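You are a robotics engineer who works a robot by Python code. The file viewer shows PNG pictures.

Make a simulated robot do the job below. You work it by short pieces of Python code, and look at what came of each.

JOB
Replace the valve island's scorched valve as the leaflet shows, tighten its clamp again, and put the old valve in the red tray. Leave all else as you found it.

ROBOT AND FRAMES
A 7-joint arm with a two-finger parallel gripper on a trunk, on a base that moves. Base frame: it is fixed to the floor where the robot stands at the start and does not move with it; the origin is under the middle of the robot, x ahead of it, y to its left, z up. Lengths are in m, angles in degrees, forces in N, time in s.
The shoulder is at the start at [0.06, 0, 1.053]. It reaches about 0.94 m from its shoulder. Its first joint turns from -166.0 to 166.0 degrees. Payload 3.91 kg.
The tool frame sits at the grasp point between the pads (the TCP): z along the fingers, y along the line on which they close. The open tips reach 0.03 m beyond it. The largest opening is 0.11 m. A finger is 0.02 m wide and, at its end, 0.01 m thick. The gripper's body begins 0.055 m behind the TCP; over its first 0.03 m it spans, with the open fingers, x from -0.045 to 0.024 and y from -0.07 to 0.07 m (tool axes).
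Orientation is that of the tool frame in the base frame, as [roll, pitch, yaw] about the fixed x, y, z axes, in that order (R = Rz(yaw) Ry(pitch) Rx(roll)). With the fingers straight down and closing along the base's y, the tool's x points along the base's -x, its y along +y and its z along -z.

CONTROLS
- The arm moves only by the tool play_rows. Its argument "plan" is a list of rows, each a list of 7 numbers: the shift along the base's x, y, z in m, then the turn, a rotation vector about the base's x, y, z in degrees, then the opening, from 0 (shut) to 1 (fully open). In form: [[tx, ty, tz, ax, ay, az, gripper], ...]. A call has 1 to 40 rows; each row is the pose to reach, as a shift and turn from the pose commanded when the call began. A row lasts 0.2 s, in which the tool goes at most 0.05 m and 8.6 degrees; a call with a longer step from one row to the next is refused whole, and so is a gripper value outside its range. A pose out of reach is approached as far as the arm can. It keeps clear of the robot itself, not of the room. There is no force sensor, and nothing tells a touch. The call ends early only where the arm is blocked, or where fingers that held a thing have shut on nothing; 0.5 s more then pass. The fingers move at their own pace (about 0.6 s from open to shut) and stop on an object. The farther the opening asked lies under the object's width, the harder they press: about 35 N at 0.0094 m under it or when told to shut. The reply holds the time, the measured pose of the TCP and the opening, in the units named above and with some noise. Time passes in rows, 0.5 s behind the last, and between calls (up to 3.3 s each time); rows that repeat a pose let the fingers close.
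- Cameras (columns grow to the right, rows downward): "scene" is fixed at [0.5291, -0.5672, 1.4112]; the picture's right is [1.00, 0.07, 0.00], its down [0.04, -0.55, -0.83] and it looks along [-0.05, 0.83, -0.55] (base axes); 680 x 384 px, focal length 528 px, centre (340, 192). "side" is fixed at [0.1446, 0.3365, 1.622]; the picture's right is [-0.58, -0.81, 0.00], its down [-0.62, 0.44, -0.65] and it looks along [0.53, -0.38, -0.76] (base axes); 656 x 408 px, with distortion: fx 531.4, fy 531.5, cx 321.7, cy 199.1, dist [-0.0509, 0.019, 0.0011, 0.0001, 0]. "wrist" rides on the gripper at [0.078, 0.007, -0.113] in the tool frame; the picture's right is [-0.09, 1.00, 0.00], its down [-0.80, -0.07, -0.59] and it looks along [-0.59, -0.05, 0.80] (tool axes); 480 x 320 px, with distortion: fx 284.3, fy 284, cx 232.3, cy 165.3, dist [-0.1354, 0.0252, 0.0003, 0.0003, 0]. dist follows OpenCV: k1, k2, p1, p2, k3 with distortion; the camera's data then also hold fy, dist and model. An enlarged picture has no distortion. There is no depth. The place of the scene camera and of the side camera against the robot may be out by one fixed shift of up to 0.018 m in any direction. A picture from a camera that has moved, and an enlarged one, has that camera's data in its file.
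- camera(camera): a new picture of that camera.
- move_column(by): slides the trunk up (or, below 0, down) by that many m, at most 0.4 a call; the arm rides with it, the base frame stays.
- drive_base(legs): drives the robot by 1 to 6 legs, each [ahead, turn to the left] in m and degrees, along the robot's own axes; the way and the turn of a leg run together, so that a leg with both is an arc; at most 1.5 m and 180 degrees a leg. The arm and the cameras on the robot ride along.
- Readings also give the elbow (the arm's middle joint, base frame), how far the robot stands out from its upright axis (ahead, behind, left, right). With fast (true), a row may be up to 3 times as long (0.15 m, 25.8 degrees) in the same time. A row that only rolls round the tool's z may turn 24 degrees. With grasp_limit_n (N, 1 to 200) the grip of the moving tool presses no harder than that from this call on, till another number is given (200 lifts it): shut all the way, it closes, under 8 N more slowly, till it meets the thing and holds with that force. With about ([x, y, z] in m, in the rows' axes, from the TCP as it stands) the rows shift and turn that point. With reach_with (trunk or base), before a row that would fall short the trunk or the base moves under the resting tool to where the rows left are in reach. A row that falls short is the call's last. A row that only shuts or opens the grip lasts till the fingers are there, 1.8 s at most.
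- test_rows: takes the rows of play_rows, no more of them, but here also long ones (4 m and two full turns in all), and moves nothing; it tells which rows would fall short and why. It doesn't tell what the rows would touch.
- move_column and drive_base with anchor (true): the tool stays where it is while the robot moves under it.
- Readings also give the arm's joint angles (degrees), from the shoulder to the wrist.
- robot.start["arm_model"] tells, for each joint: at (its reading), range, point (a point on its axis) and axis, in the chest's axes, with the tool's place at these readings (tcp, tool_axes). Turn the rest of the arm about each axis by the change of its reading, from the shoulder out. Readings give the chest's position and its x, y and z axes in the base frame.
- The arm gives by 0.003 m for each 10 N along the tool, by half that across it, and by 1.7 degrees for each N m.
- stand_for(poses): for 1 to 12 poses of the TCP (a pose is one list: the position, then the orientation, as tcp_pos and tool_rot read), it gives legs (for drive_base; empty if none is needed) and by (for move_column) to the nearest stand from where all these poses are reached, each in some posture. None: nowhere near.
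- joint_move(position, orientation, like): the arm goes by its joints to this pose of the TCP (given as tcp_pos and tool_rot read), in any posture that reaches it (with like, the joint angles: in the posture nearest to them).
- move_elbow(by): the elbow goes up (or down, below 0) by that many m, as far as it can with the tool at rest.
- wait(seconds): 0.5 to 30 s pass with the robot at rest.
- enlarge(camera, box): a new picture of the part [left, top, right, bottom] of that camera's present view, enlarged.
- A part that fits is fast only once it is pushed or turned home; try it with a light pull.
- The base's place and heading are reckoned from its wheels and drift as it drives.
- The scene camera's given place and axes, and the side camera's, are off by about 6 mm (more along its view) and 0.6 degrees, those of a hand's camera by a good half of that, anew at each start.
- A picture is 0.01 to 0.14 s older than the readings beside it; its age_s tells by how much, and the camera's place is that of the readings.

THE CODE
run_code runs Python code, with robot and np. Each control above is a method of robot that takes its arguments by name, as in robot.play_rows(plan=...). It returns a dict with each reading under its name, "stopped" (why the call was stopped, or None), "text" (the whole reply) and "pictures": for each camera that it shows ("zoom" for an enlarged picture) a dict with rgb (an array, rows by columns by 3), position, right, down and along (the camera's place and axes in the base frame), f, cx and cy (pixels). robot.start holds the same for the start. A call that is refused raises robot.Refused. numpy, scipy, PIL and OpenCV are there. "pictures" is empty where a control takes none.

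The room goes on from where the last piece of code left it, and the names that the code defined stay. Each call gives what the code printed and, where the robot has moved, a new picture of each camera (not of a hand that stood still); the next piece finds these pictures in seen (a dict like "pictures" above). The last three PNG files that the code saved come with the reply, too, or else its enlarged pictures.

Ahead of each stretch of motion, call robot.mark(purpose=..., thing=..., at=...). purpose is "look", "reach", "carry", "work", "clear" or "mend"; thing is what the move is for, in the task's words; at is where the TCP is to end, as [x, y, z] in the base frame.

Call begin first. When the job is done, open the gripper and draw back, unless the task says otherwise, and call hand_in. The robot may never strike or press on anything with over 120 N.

Request:
begin()

```text
The code runs in /workdir/runs/start0.
time: 0.0
tcp_pos: [0.306, -0.1863, 1.089]
tool_rot: [180.0, 0.0, -179.9]
opening: 0.1099
joint angles: [26.9, -7.9, -9.4, 127.4, -1.5, 60.4, -35.5]
elbow: [0.0437, 0.0023, 1.4337]
trunk travel left (down, up): [-0.498, 0.112]
robot x, y, heading: [-0.0029, -0.0032, -0.2]
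stands out: [0.363, 0.25, 0.258, 0.258]
chest position: [-0.0003, 0.0, 1.0529]
chest axes: [[1.0, 0.0, 0.0], [0.0, 1.0, 0.0], [0.0, 0.0, 1.0]]
at 0 s; pictures: scene, wrist, side
```

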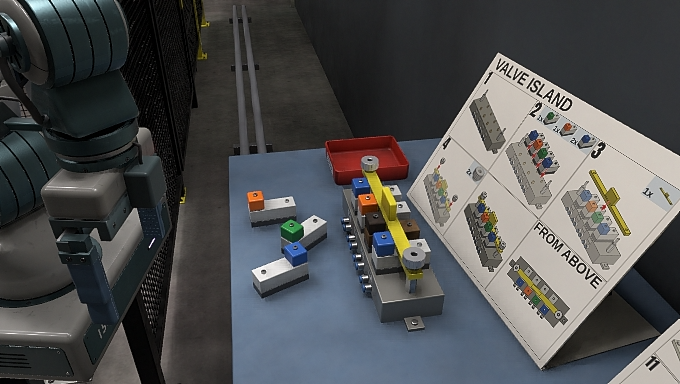

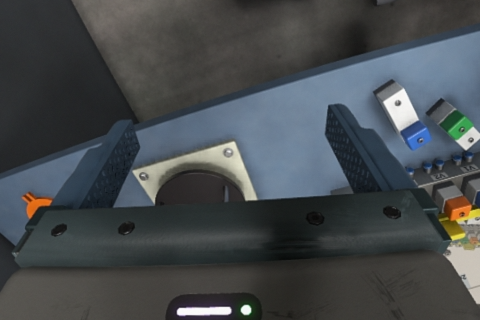

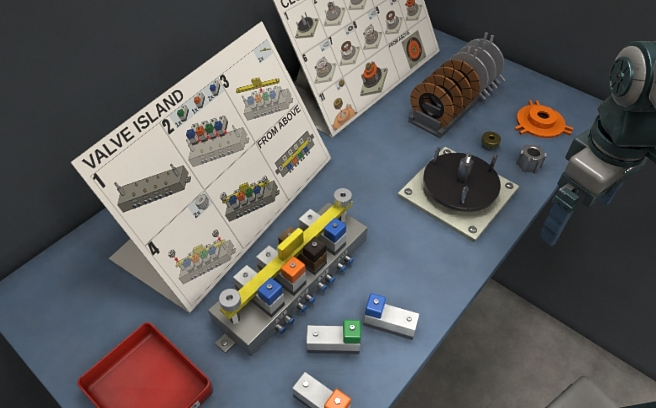

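```python
from PIL import Image
import cv2
def zoom(cam, box, name):
    r = robot.enlarge(camera=cam, box=box)
    p = r['pictures']['zoom']
    Image.fromarray(p['rgb']).save(name)
    return p
print(robot.start.keys())
print({k:(v if k!='rgb' else v.shape) for k,v in robot.start['pictures']['side'].items()})
print(robot.start['arm_model'])
z1=zoom('side',[60,10,340,320],'a.png')
z2=zoom('scene',[400,40,680,380],'b.png')
z3=zoom('side',[195,170,435,408],'c.png')
print({k:(v if k!='rgb' else v.shape) for k,v in z1.items()})
```

```text
dict_keys(['stopped', 'text', 'time', 'tcp_pos', 'tool_rot', 'opening', 'joint angles', 'elbow', 'trunk travel left (down, up)', 'robot x, y, heading', 'stands out', 'chest position', 'chest axes', 'pictures', 'arm_model'])
{'position': array([0.1446, 0.3365, 1.622 ]), 'right': array([-0.5826, -0.8128,  0.    ]), 'down': array([-0.6169,  0.4422, -0.6511]), 'along': array([ 0.5292, -0.3793, -0.759 ]), 'f': 531.4, 'cx': 321.7, 'cy': 199.1, 'fy': 531.5, 'dist': array([-0.0509,  0.019 ,  0.0011,  0.0001,  0.    ]), 'model': 'radial', 'age_s': 0.081, 'rgb': (408, 656, 3)}
{'at': [26.95, -7.91, -9.39, 127.45, -1.49, 60.36, -35.51], 'range': [[-164.0, 164.0], [-84.0, 118.0], [-147.0, 147.0], [2.0, 147.0], [-164.0, 164.0], [-115.0, 115.0], [-172.0, 172.0]], 'point': [[0.06, 0.0, -0.1599], [0.06, 0.0, 0.0001], [0.046, 0.0071, 0.113], [0.0435, 0.0014, 0.3816], [0.1374, -0.0668, 0.359], [0.3058, -0.187, 0.2413], [0.3058, -0.187, 0.1713]], 'axis': [[0.0, 0.0, -1.0], [0.4532, 0.8914, 0.0], [-0.1226, 0.0623, 0.9905], [0.5912, 0.8062, 0.0225], [0.7074, -0.505, -0.4945], [0.5809, 0.8139, -0.0001], [0.0, -0.0001, -1.0]], 'slides': [False, False, False, False, False, False, False], 'tcp': [0.3058, -0.187, 0.0363], 'tool_axes': [[-1.0, 0.0001, 0.0], [0.0001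, 1.0, -0.0001], [0.0, -0.0001, -1.0]]}
{'position': array([0.1446, 0.3365, 1.622 ]), 'right': array([-0.5826, -0.8128,  0.    ]), 'down': array([-0.6169,  0.4422, -0.6511]), 'along': array([ 0.5292, -0.3793, -0.759 ]), 'f': 694.3, 'cx': 451.0, 'cy': 251.6, 'age_s': 0.081, 'rgb': (412, 656, 3)}
at 0 s; pictures: a.png, b.png, c.png
```

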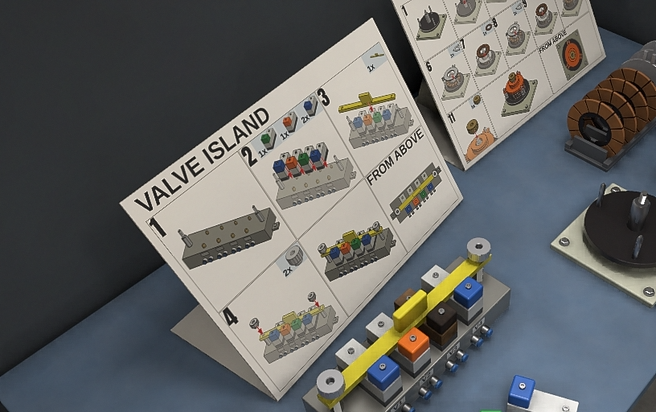

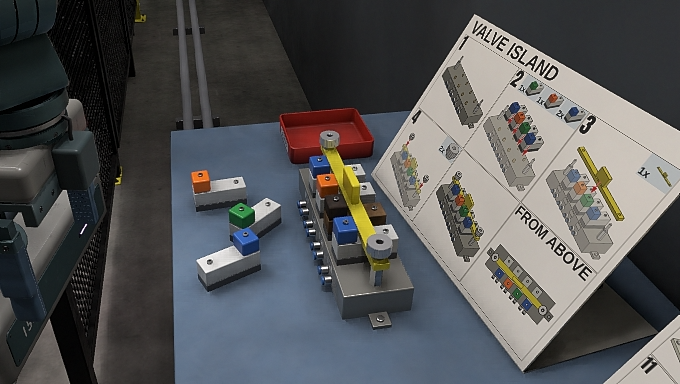

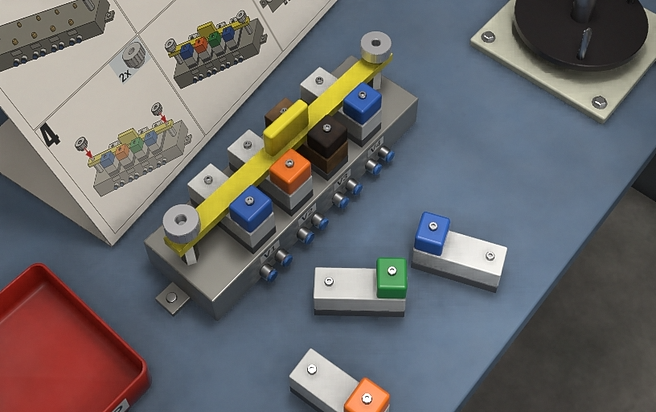

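```python
z1=zoom('side',[150,80,260,170],'a.png')
z2=zoom('side',[225,60,335,130],'b.png')
z3=zoom('side',[150,215,260,290],'c.png')
```

```text
at 0 s; pictures: a.png, b.png, c.png
```

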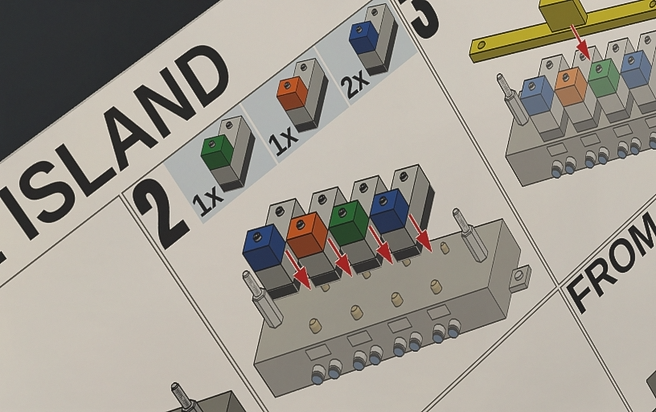

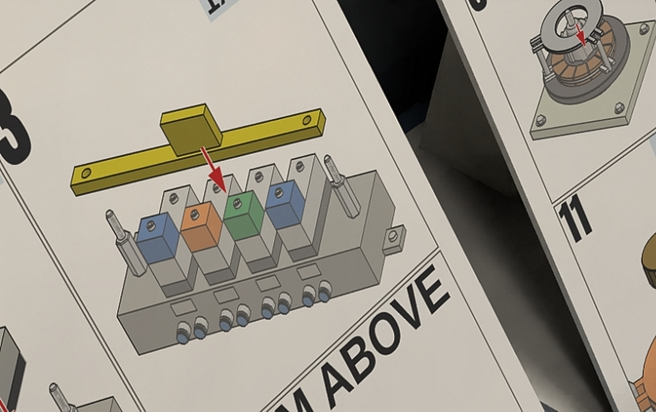

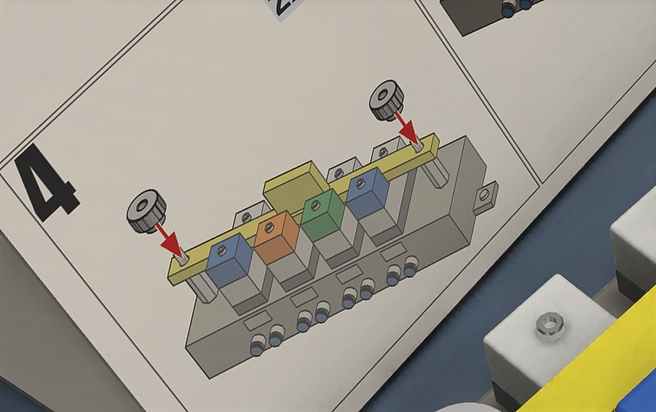

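```python
z1=zoom('side',[100,155,210,225],'a.png')
z2=zoom('scene',[480,255,600,330],'b.png')
z3=zoom('scene',[480,120,600,210],'c.png')
```

```text
at 0 s; pictures: a.png, b.png, c.png
```

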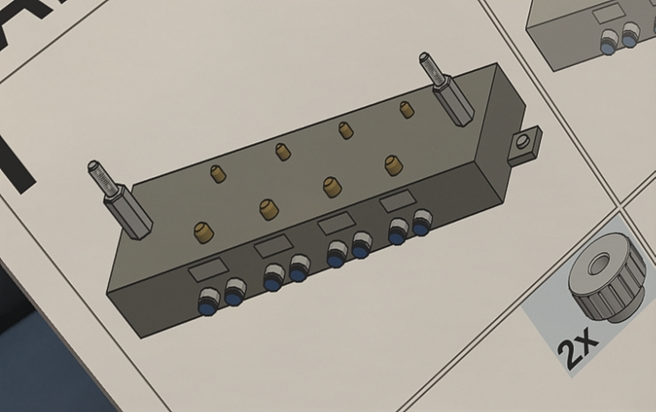

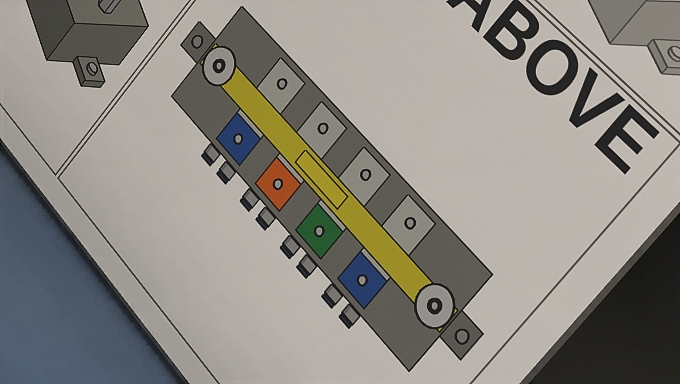

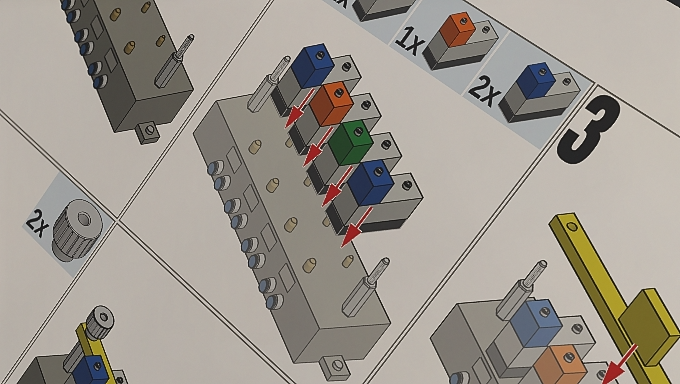

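```python
z1=zoom('side',[195,275,305,345],'a.png')
z2=zoom('side',[275,180,385,250],'b.png')
z3=zoom('scene',[355,230,468,300],'c.png')
```

```text
at 0 s; pictures: a.png, b.png, c.png
```

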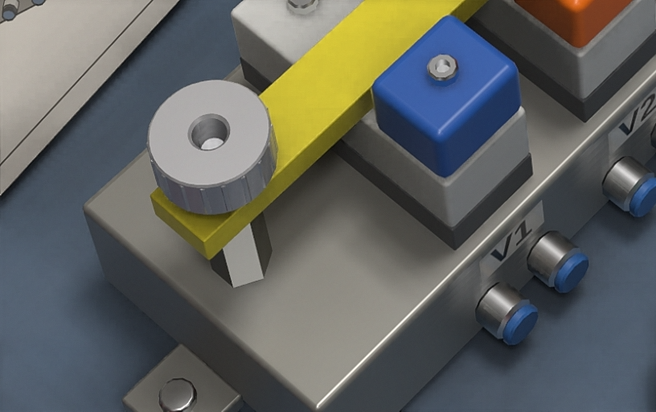

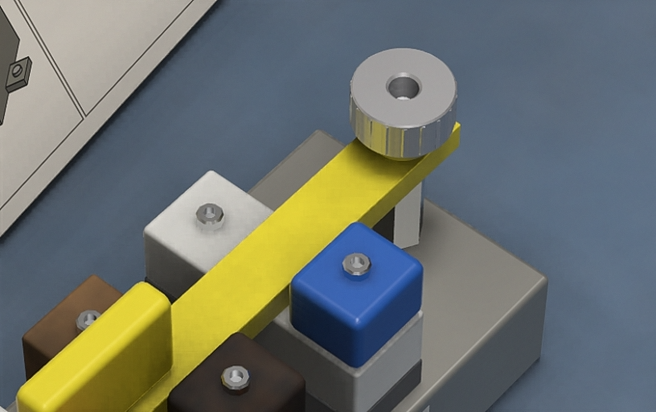

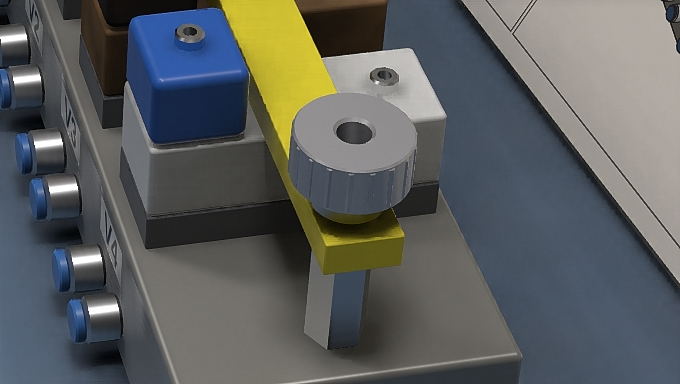

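```python
Z={}
def zz(name,cam,box):
    Z[name]=zoom(cam,box,name+'.png'); return Z[name]
zz('s1','side',[195,275,305,345]);zz('s2','side',[275,180,385,250]);zz('c1','scene',[355,230,468,300])
zz('c2','scene',[320,145,433,209]);zz('c3','scene',[335,185,448,249]);zz('s3','side',[240,220,350,289])
def ray(p,u,v):
    if 'dist' in p and p.get('dist') is not None:
        K=np.array([[p['f'],0,p['cx']],[0,p.get('fy',p['f']),p['cy']],[0,0,1]])
        x,y=cv2.undistortPoints(np.array([[[u,v]]],float),K,np.array(p['dist']))[0,0]
    else:
        x=(u-p['cx'])/p['f'];y=(v-p['cy'])/p['f']
    d=np.array(p['along'])+x*np.array(p['right'])+y*np.array(p['down'])
    return np.array(p['position']),d/np.linalg.norm(d)
def tri(*obs):
    A=np.zeros((3,3));b=np.zeros(3);rs=[ray(*o) for o in obs]
    for o,d in rs:
        M=np.eye(3)-np.outer(d,d);A+=M;b+=M@o
    X=np.linalg.solve(A,b)
    return X,[np.linalg.norm(np.cross(X-o,d)) for o,d in rs]
def onz(p,u,v,z):
    o,d=ray(p,u,v);return o+d*(z-o[2])/d[2]
def proj(p,X):
    X=np.atleast_2d(X)-np.array(p['position'])
    c=np.stack([X@np.array(p['right']),X@np.array(p['down']),X@np.array(p['along'])],1)
    if 'dist' in p:
        K=np.array([[p['f'],0,p['cx']],[0,p.get('fy',p['f']),p['cy']],[0,0,1]])
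        return cv2.projectPoints(c,np.zeros(3),np.zeros(3),K,np.array(p['dist']))[0][:,0]
    return np.stack([p['cx']+p['f']*c[:,0]/c[:,2],p['cy']+p['f']*c[:,1]/c[:,2]],1)
np.set_printoptions(precision=4,suppress=True)
```

```text
at 0 s; pictures: c2.png, c3.png, s3.png
```

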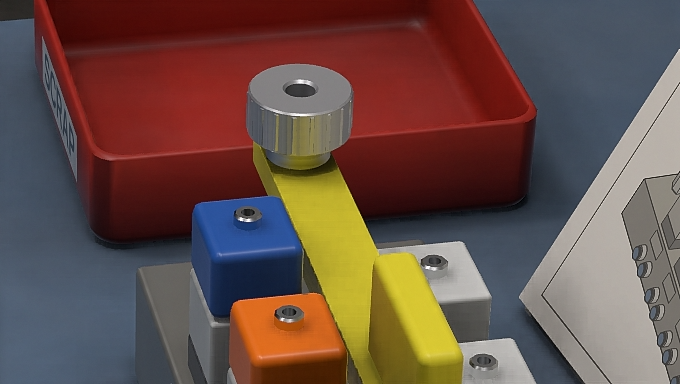

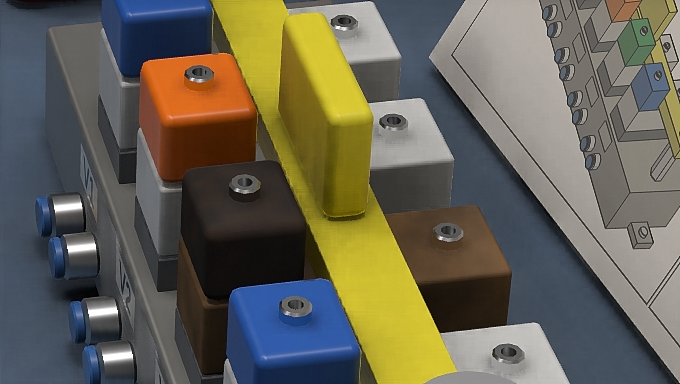

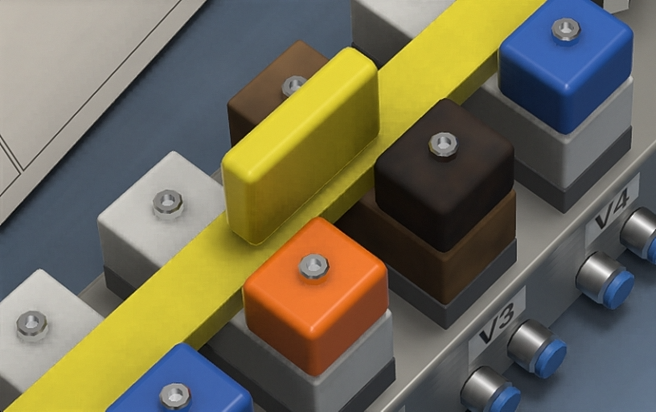

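```python
zz('c4','scene',[235,205,348,269]);zz('s4','side',[295,290,425,372]);zz('c5','scene',[215,180,365,305])
```

```text
at 0 s; pictures: c4.png, s4.png, c5.png
```

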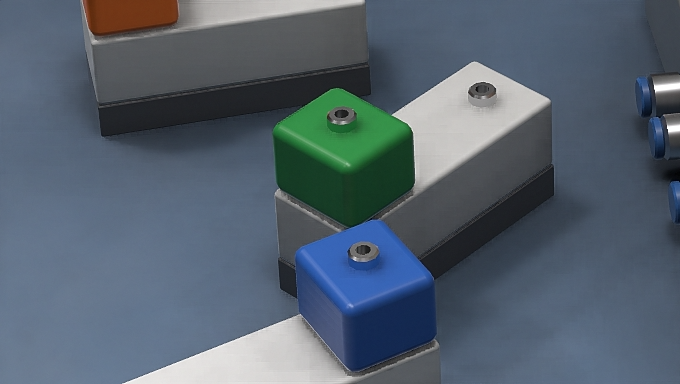

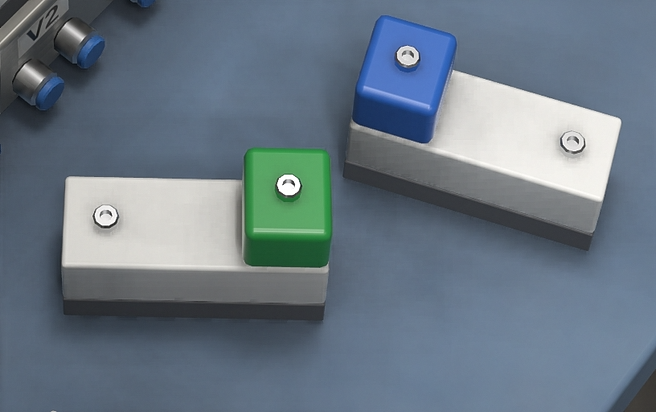

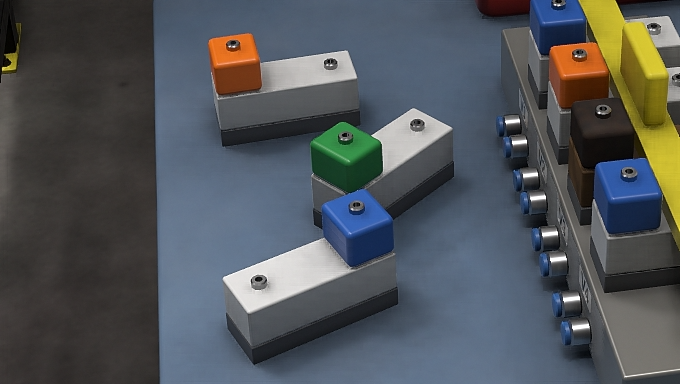

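```python
F={
'nutA':[('s1',210,132),('c2',300,88)],
'nutB':[('s2',403.5,86.5),('c1',354,130)],
'v1c':[('s1',442,65),('c2',248,212.5)],
'v2c':[('s3',314,265),('c3',199,72)],
'v3c':[('s3',443,143),('c3',244.5,182)],
'v4c':[('s2',356.5,263),('c3',295.5,305)],
'v1b':[('s3',31,323),('c3',344,21)],
'v2b':[('s3',167.5,201.5),('c3',393,120)],
'v3b':[('s3',295,86),('c3',448,230)],
'v4b':[('s2',209.5,213),('c3',508,351.5)],
'gc':[('s4',288.5,185),('c4',341.5,114.5)],
'gb':[('s4',105.5,215),('c4',482,88.5)],
'bc':[('s4',407.5,55),('c4',363.5,250)],
'bb':[('s4',573,141.5),('c5',258.5,280)],
'g_bot':[('s4',324,320),('c4',281,290)],
'barB_corner':[('s2',461,124),('c1',325,248)],
'blockB':[('s2',548,277),('c1',155,384)],
}
P={}
for k,v in F.items():
    X,e=tri(*[(Z[n],u,w) for n,u,w in v]);P[k]=X;print(k,X,np.round(e,4))
Image.fromarray(robot.start['pictures']['wrist']['rgb']).resize((1440,960),Image.BICUBIC).save('w.png')
zz('w0','wrist',[360,70,480,230])
```

```text
nutA [0.5311 0.2185 0.9588] [0.0022 0.0022]
nutB [ 0.5924 -0.0283  0.9602] [0.0008 0.0008]
v1c [0.5181 0.1609 0.9524] [0.002 0.002]
v2c [0.5298 0.1127 0.9526] [0.0016 0.0016]
v3c [0.5418 0.0646 0.9529] [0.0014 0.0014]
v4c [0.5538 0.0163 0.953 ] [0.0011 0.0011]
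v1b [0.5698 0.1741 0.9303] [0.002 0.002]
v2b [0.5816 0.1258 0.9308] [0.0017 0.0017]
v3b [0.5938 0.0776 0.931 ] [0.0015 0.0015]
v4b [0.6056 0.0293 0.9314] [0.0011 0.0011]
gc [0.4119 0.0886 0.9121] [0.0014 0.0014]
gb [0.444  0.1317 0.8904] [0.0017 0.0017]
bc [0.425  0.0331 0.9127] [0.0011 0.0011]
bb [0.3813 0.0014 0.8903] [0.001 0.001]
g_bot [0.3924 0.0868 0.8527] [0.0012 0.0012]
barB_corner [ 0.5865 -0.0455  0.9377] [0.001 0.001]
blockB [ 0.549  -0.0526  0.8981] [0.0027 0.0027]
at 0 s; pictures: w.png, w0.png
```

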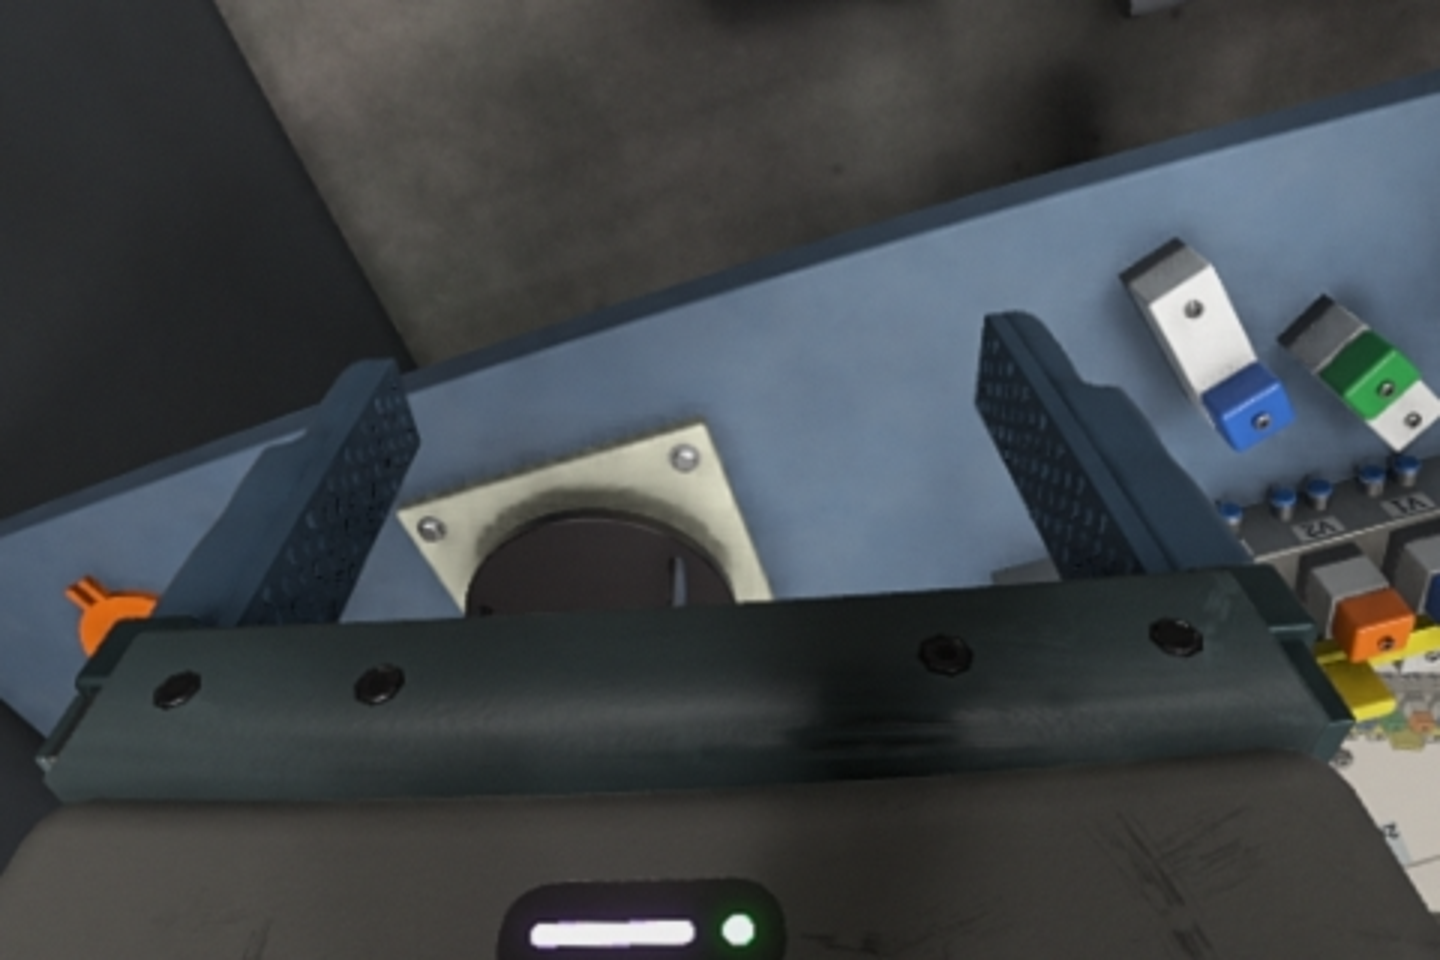

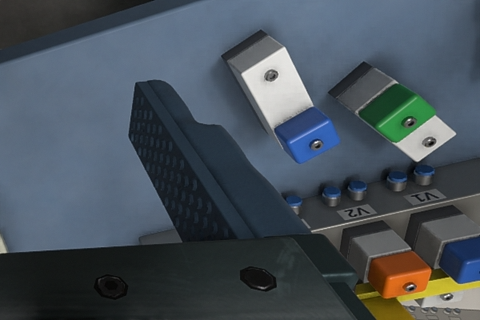

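```python
from scipy.spatial.transform import Rotation as Rot
S=robot.start
def Rof(rpy): return Rot.from_euler('xyz',rpy,degrees=True).as_matrix()
R0=Rof(S['tool_rot']);t0=np.array(S['tcp_pos'])
tips=np.array([[sx*0.01,sy*0.055,0.03] for sy in(-1,1) for sx in (-1,1)])
for c in ['scene','side','wrist']:
    print(c,proj(S['pictures'][c],tips@R0.T+t0))
zz('f0c','scene',[40,250,170,350]);zz('f0s','side',[515,175,625,255]);zz('f0w','wrist',[90,80,400,200])
print({k:v for k,v in S['pictures']['wrist'].items() if k!='rgb'})
for k in ['gc','gb','bc','bb','v2c']: print(k,proj(Z['w0'],P[k]))
```

```text
scene [[128.4806 309.1957]
 [106.9332 308.1671]
 [168.9555 234.052 ]
 [150.7927 233.3274]]
side [[585.1422 203.0085]
 [597.1515 211.9748]
 [534.3199 240.1787]
 [546.38   250.2646]]
wrist [[144.5937 148.0394]
 [135.4478 118.5701]
 [328.7887 133.9896]
 [332.3369 102.4812]]
{'position': array([ 0.229 , -0.1802,  1.2017]), 'right': array([ 0.0882,  0.9961, -0.0008]), 'down': array([ 0.8021, -0.0705,  0.593 ]), 'along': array([ 0.5906, -0.053 , -0.8052]), 'f': 284.3, 'cx': 232.3, 'cy': 165.3, 'fy': 284.0, 'dist': array([-0.1354,  0.0252,  0.0003,  0.0003,  0.    ]), 'model': 'radial', 'age_s': 0.067}
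gc [[398.4765 123.8787]]
gb [[420.8388 143.9503]]
bc [[304.5973 147.9374]]
bb [[257.2681  77.293 ]]
v2c [[402.9985 292.3297]]
at 0 s; pictures: f0c.png, f0s.png, f0w.png
```

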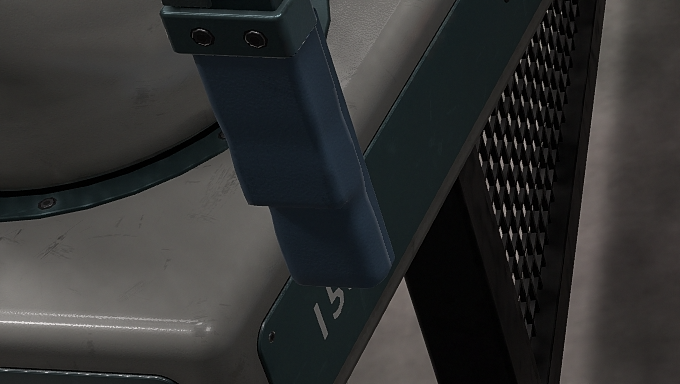

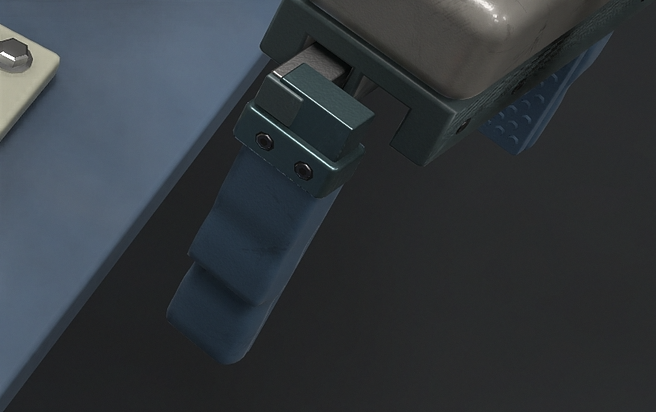

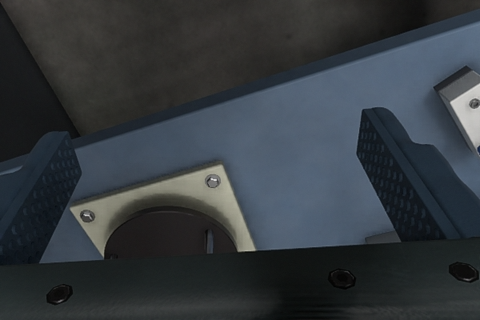

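```python
sc=S['pictures']['scene'];sd=S['pictures']['side']
for k,a,b in [('leafBL',(407,195),(189,312)),('leafTL',(499,52),(72,162)),('leafBR',(541,369),(330,158)),('trayNearL',(335,171),(212,391)),('trayNearR',(408,163),(148,323))]:
    print(k,*tri((sc,*a),(sd,*b)))
tips2=np.array([[sx*0.01,sy*w,0.03] for sy in(-1,1) for w in (0.055,0.065) for sx in (-1,1)])
for n in ['f0c','f0s','f0w']:
    print(n,proj(Z[n],tips2@R0.T+t0))
zz('t1','side',[65,310,225,408]);zz('t2','scene',[310,125,425,190])
```

```text
leafBL [0.6043 0.2669 0.8573] [np.float64(0.003088393392698923), np.float64(0.0030883933926986852)]
leafTL [0.7413 0.3191 1.1183] [np.float64(0.0023664581846419386), np.float64(0.002366458184641531)]
leafBR [ 0.7542 -0.1219  0.8597] [np.float64(0.0010163747558700508), np.float64(0.0010163747558700885)]
trayNearL [0.4622 0.3    0.8822] [np.float64(0.0009497338381556457), np.float64(0.0009497338381556338)]
trayNearR [0.6054 0.3298 0.8897] [np.float64(0.0018160181844755123), np.float64(0.0018160181844752439)]
f0c [[430.1253 227.3536]
 [347.3792 223.4035]
 [412.9883 259.1693]
 [328.8165 255.0781]
 [585.5569 -61.2122]
 [515.8079 -63.9948]
 [597.2434 -82.9089]
 [528.4765 -85.6119]]
f0s [[405.3044 144.0972]
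 [468.2941 190.0863]
 [427.8964 127.8746]
 [490.8851 173.3895]
 [140.4873 334.2548]
 [203.2363 385.9877]
 [114.8248 352.6823]
 [177.5258 404.9901]]
f0w [[ 88.4338 174.046 ]
 [ 73.9458 129.8227]
 [ 64.487  175.8861]
 [ 48.262  131.951 ]
 [362.2858 153.0028]
 [368.533  105.4115]
 [388.1711 151.0137]
 [396.4614 103.0971]]
at 0 s; pictures: t1.png, t2.png
```

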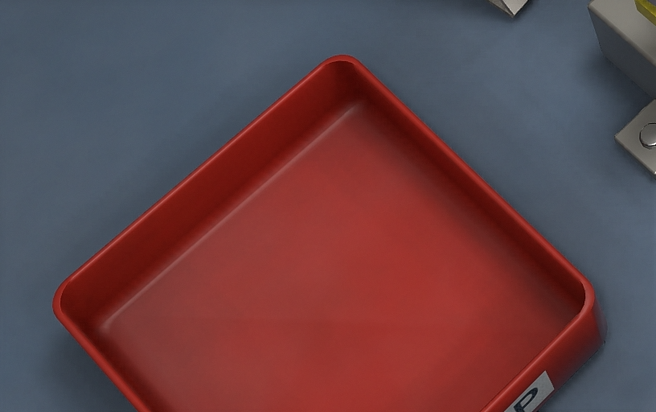

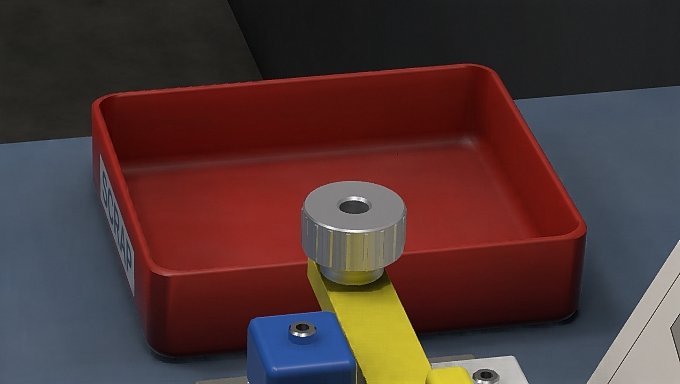

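```python
# shift of the fixed cameras from the fingertips
A=np.zeros((3,3));b=np.zeros(3)
for n,uv,loc in [('f0c',(381,285),(-.01,-.065,.03)),('f0c',(296,280),(.01,-.065,.03)),('f0s',(165,315),(-.01,.065,.03)),('f0s',(232,368),(.01,.065,.03)),('f0s',(519,155),(.01,-.055,.03))]:
    o,d=ray(Z[n],*uv);M=np.eye(3)-np.outer(d,d);A+=M;b+=M@(R0@np.array(loc)+t0-o)
sh=np.linalg.solve(A,b);print('shift',sh)
for k in ['gc','gb','bc','bb','v2c']: print(k,proj(Z['w0'],P[k]+sh))
cmd={'p':np.array([0.3058,-0.187,1.0892]),'yaw':180.0,'g':0.11}
LOG=[]
def rows_from(states):
    rows=[]
    for p,y,g in states:
        dy=y-cmd['yaw']
        rows.append([*map(float,np.array(p)-cmd['p']),0.0,0.0,float(dy),float(np.clip(g/0.11,0,1))])
    return rows
def play(states,**kw):
    r=robot.play_rows(plan=rows_from(states),**kw)
    p,y,g=states[-1];cmd.update(p=np.array(p,float),yaw=float(y),g=float(g))
    LOG.append((dict(cmd),r))
    print('cmd',cmd['p'],round(cmd['yaw'],1),'| got',r['tcp_pos'],r['tool_rot'],'open',r['opening'],'q',r['joint angles'],'t',r['time'],'stop',r['stopped'])
    if r['stopped']: print(r['text'])
    return r
def path(wps,vmax=0.04,wmax=8.0,blend=0.02,ease=True):
    # wps: list of (p,yaw,g); smooth, corner-blended, eased
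    pts=[np.r_[cmd['p'],cmd['yaw'],cmd['g']]]+[np.r_[p,y,g] for p,y,g in wps]
    pts=np.array(pts,float)
    seg=[max(np.linalg.norm(b[:3]-a[:3])/vmax,abs(b[3]-a[3])/wmax,1e-3) for a,b in zip(pts[:-1],pts[1:])]
    T=np.r_[0,np.cumsum(seg)]
    def lin(t): return np.array([np.interp(t,T,pts[:,i]) for i in range(5)])
    w=(1.0 if ease else 0.0)*max(blend/vmax,0.5)
    n=int(np.ceil(T[-1]+2*w))
    out=[]
    for i in range(1,n+1):
        t=-w+(T[-1]+2*w)*i/n
        v=np.mean([lin(t+s) for s in np.linspace(-w,w,21)],0)
        out.append((v[:3],v[3],v[4]))
    out[-1]=(pts[-1,:3],pts[-1,3],pts[-1,4])
    return out
nb=P['nutB']+sh;print(nb)
st=path([([nb[0],nb[1],1.03],20,0.05)])
print(len(st));print(robot.test_rows(plan=rows_from(st))['text'])
```

```text
shift [ 0.0013  0.0142 -0.0065]
gc [[413.1001 119.1307]]
gb [[433.7776 139.3558]]
bc [[320.2317 142.9602]]
bb [[273.9302  73.3334]]
v2c [[416.1378 285.627 ]]
[ 0.5937 -0.0141  0.9536]
21
every row is in reach
at 0 s; pictures: scene, wrist, side
```

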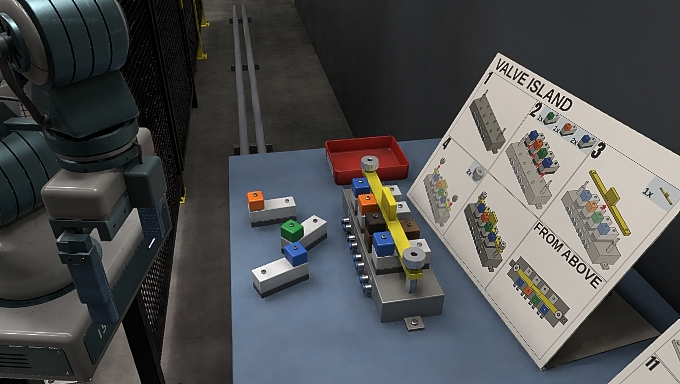

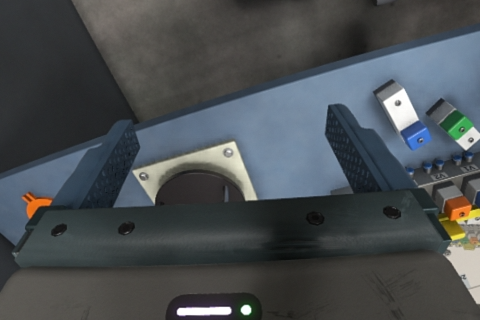

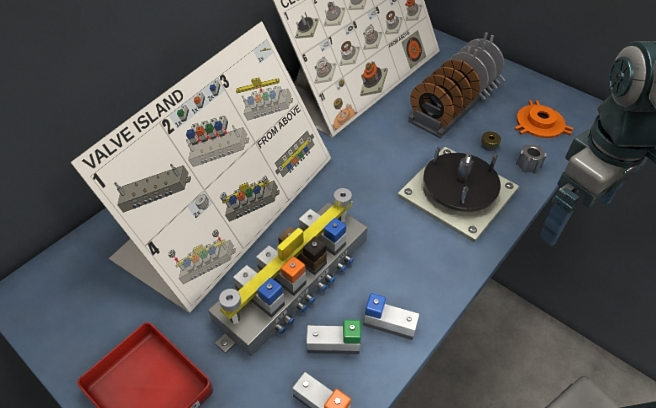

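```python
robot.mark(purpose='reach',thing='clamp nut at the V4 end',at=[float(nb[0]),float(nb[1]),0.97])
st=path([([nb[0],nb[1],1.02],25,0.05)])
r=play(st)
print(r['text'])
```

```text
cmd [ 0.5937 -0.0141  1.02  ] 25.0 | got [0.594, -0.0138, 1.0204] [179.8, -0.3, 25.0] open 0.0509 q [-4.2, 28.2, -7.8, 92.5, 4.3, 59.3, 150.1] t 4.8 stop None
time: 4.8
tcp_pos: [0.594, -0.0138, 1.0204]
tool_rot: [179.8, -0.3, 25.0]
opening: 0.0509
joint angles: [-4.2, 28.2, -7.8, 92.5, 4.3, 59.3, 150.1]
elbow: [0.2711, 0.0108, 1.3709]
joints allow a turn about the tool's z of: [60.0, -360.0]
trunk travel left (down, up): [-0.498, 0.112]
robot x, y, heading: [-0.0029, -0.0032, -0.2]
stands out: [0.692, 0.25, 0.258, 0.258]
chest position: [-0.0003, 0.0001, 1.0529]
chest axes: [[1.0, 0.0, 0.0], [0.0, 1.0, 0.0], [0.0, 0.0, 1.0]]
at 5 s; pictures: scene, wrist, side
```

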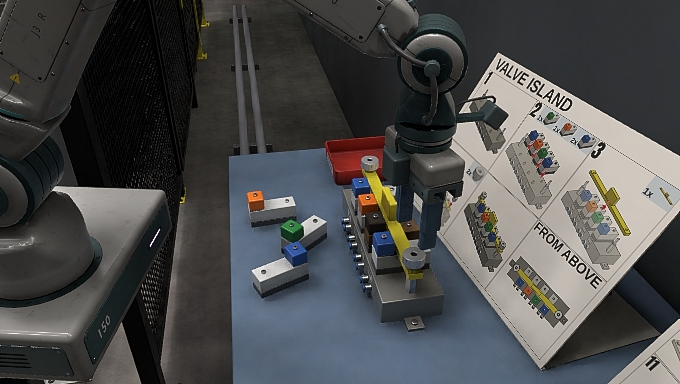

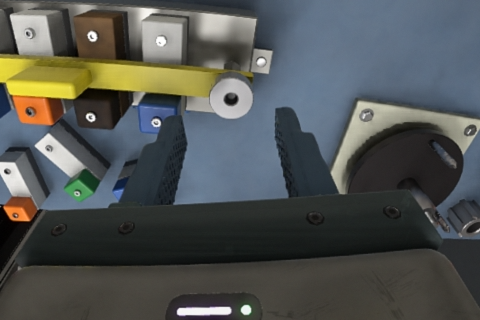

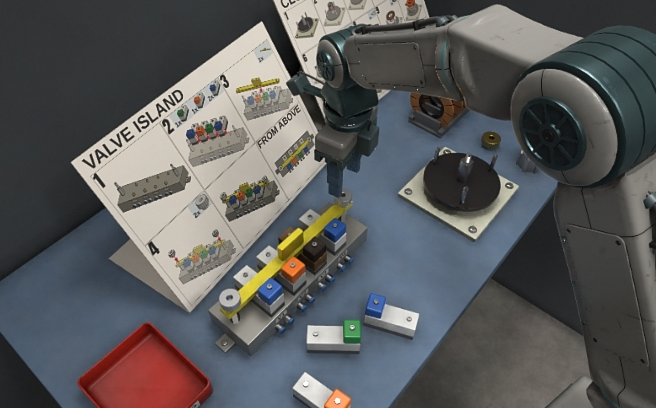

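```python
POSE={}
def zz(name,cam,box):
    r = robot.enlarge(camera=cam, box=box)
    p = r['pictures']['zoom'];p['cam']=cam
    p['cmd']=(cmd['p'].copy(),cmd['yaw'])
    p['read']=(r.get('tcp_pos'),r.get('tool_rot'),r.get('opening'))
    Z[name]=p
    im=Image.fromarray(p['rgb'])
    if cam=='wrist': im=im.resize((im.width*2,im.height*2),Image.BICUBIC)
    im.save(name+'.png');return p
zz('w1a','wrist',[140,30,305,140]);zz('w1b','wrist',[10,20,175,130]);zz('w1c','wrist',[0,120,165,230])
print(Z['w1a']['read'])
for i in range(5):
    r=robot.camera(camera='wrist');print(r.get('tcp_pos'),r.get('tool_rot'),r['pictures']['wrist']['position'],r['pictures']['wrist']['along'])
```

```text
(None, None, None)
None None [0.6678 0.0131 1.1339] [-0.5563 -0.2027 -0.8059]
None None [0.6678 0.0131 1.1339] [-0.5563 -0.2027 -0.8059]
None None [0.6678 0.0131 1.1339] [-0.5563 -0.2027 -0.8059]
None None [0.6678 0.0131 1.1339] [-0.5563 -0.2027 -0.8059]
None None [0.6678 0.0131 1.1339] [-0.5563 -0.2027 -0.8059]
at 5 s; pictures: w1a.png, w1b.png, w1c.png
```

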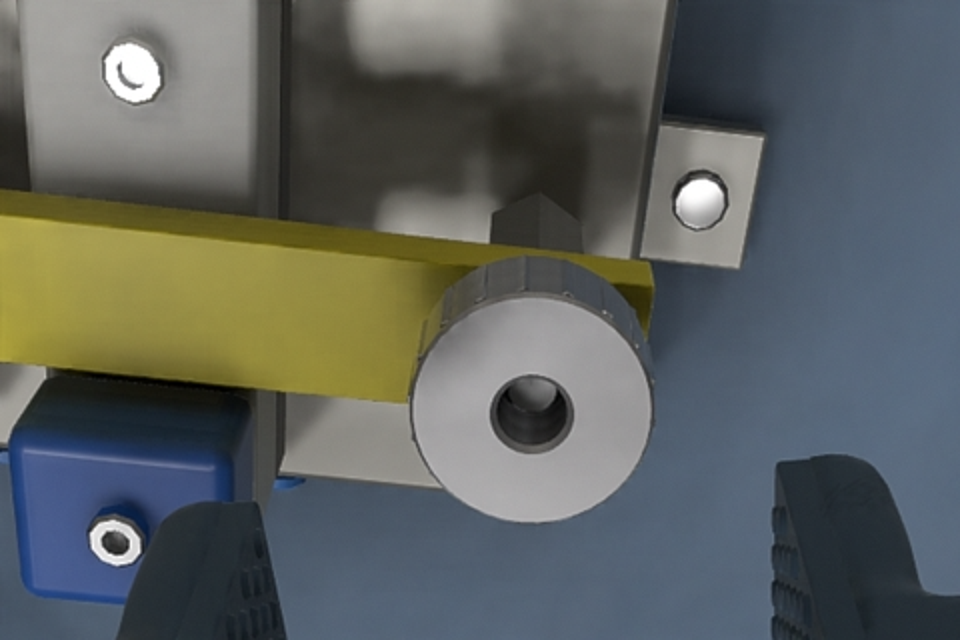

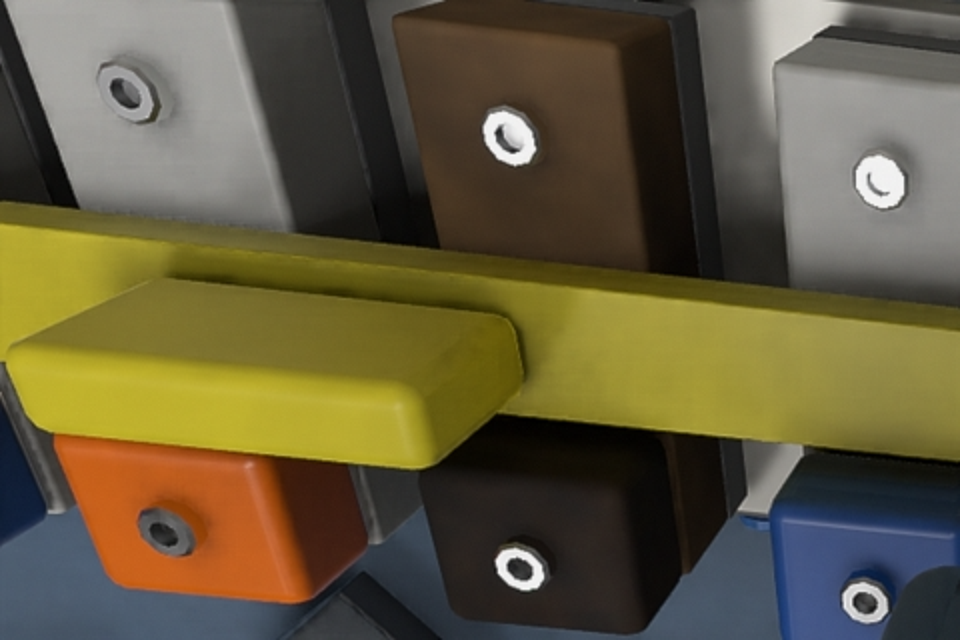

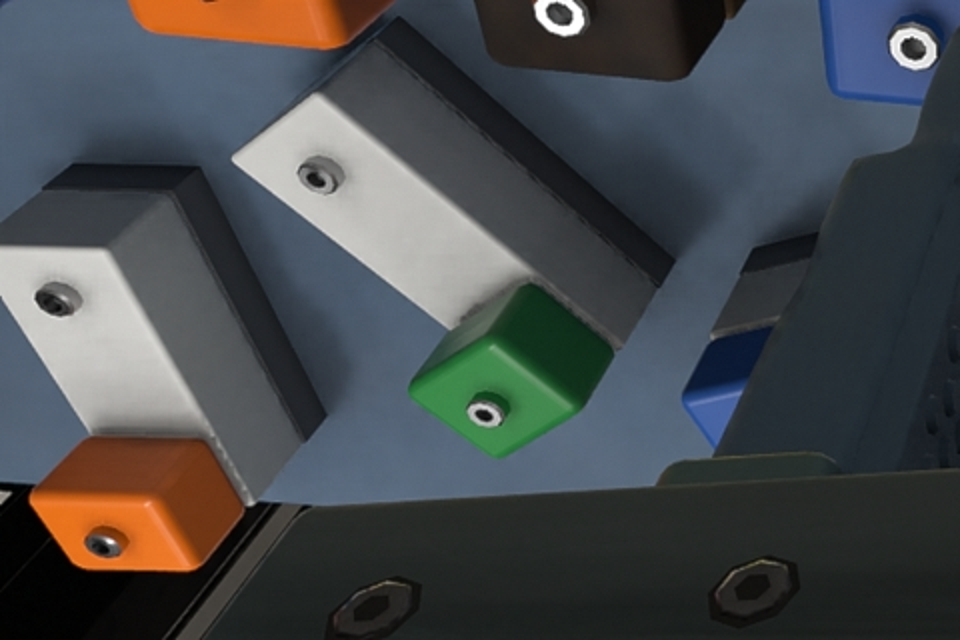

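```python
zz('f1c','scene',[355,195,485,275]);zz('f1s','side',[285,150,395,219]);zz('w1d','wrist',[330,80,480,180])
```

```text
at 5 s; pictures: f1c.png, f1s.png, w1d.png
```

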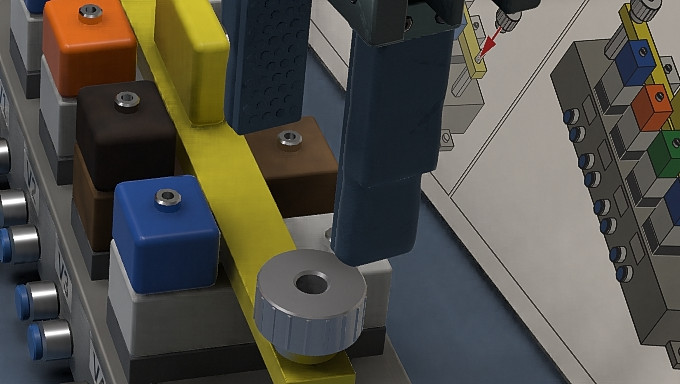

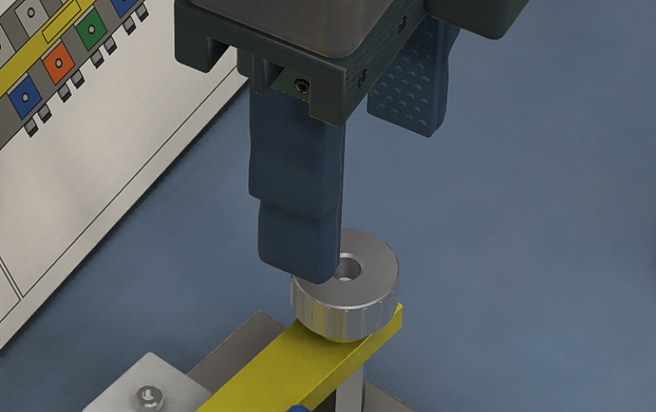

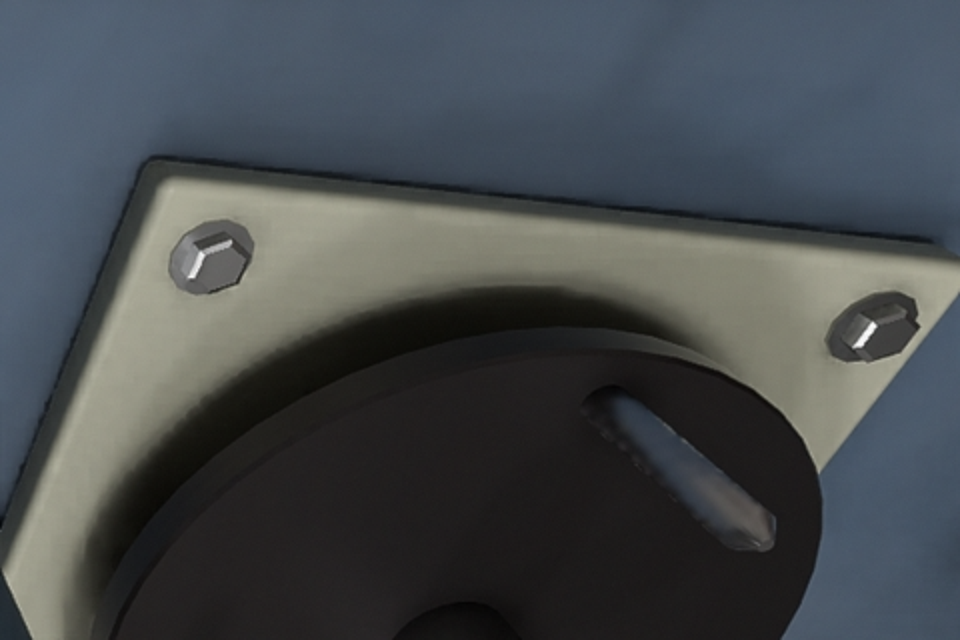

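```python
from scipy.optimize import least_squares
def camR(p): return np.stack([p['right'],p['down'],p['along']],1)
for rr in [S,LOG[-1][1]]:
    p=rr['pictures'].get('wrist') or Z['w1a'];R=Rof(rr['tool_rot'])
    print(R.T@(p['position']-np.array(rr['tcp_pos'])),Rot.from_matrix(R.T@camR(p)).as_rotvec(degrees=True))
AM=S['arm_model']
def fk(r):
    q=np.array(r['joint angles'])-np.array(AM['at'])
    p=np.array(AM['tcp']);R=np.array(AM['tool_axes']).T
    for i in range(6,-1,-1):
        Q=Rot.from_rotvec(np.radians(q[i])*np.array(AM['axis'][i])).as_matrix();c=np.array(AM['point'][i])
        p=Q@(p-c)+c;R=Q@R
    return p+np.array(r['chest position']),Rot.from_matrix(R).as_euler('xyz',degrees=True)
print(fk(LOG[-1][1]))
```

```text
[ 0.077   0.0062 -0.1127] [-27.4631 -30.1319  91.61  ]
[ 0.0788  0.0072 -0.1131] [-27.6075 -30.3535  91.4199]
(array([ 0.5932, -0.0138,  1.0205]), array([179.8837,  -0.2685,  25.0352]))
at 5 s; pictures: none, as the robot has not moved
```

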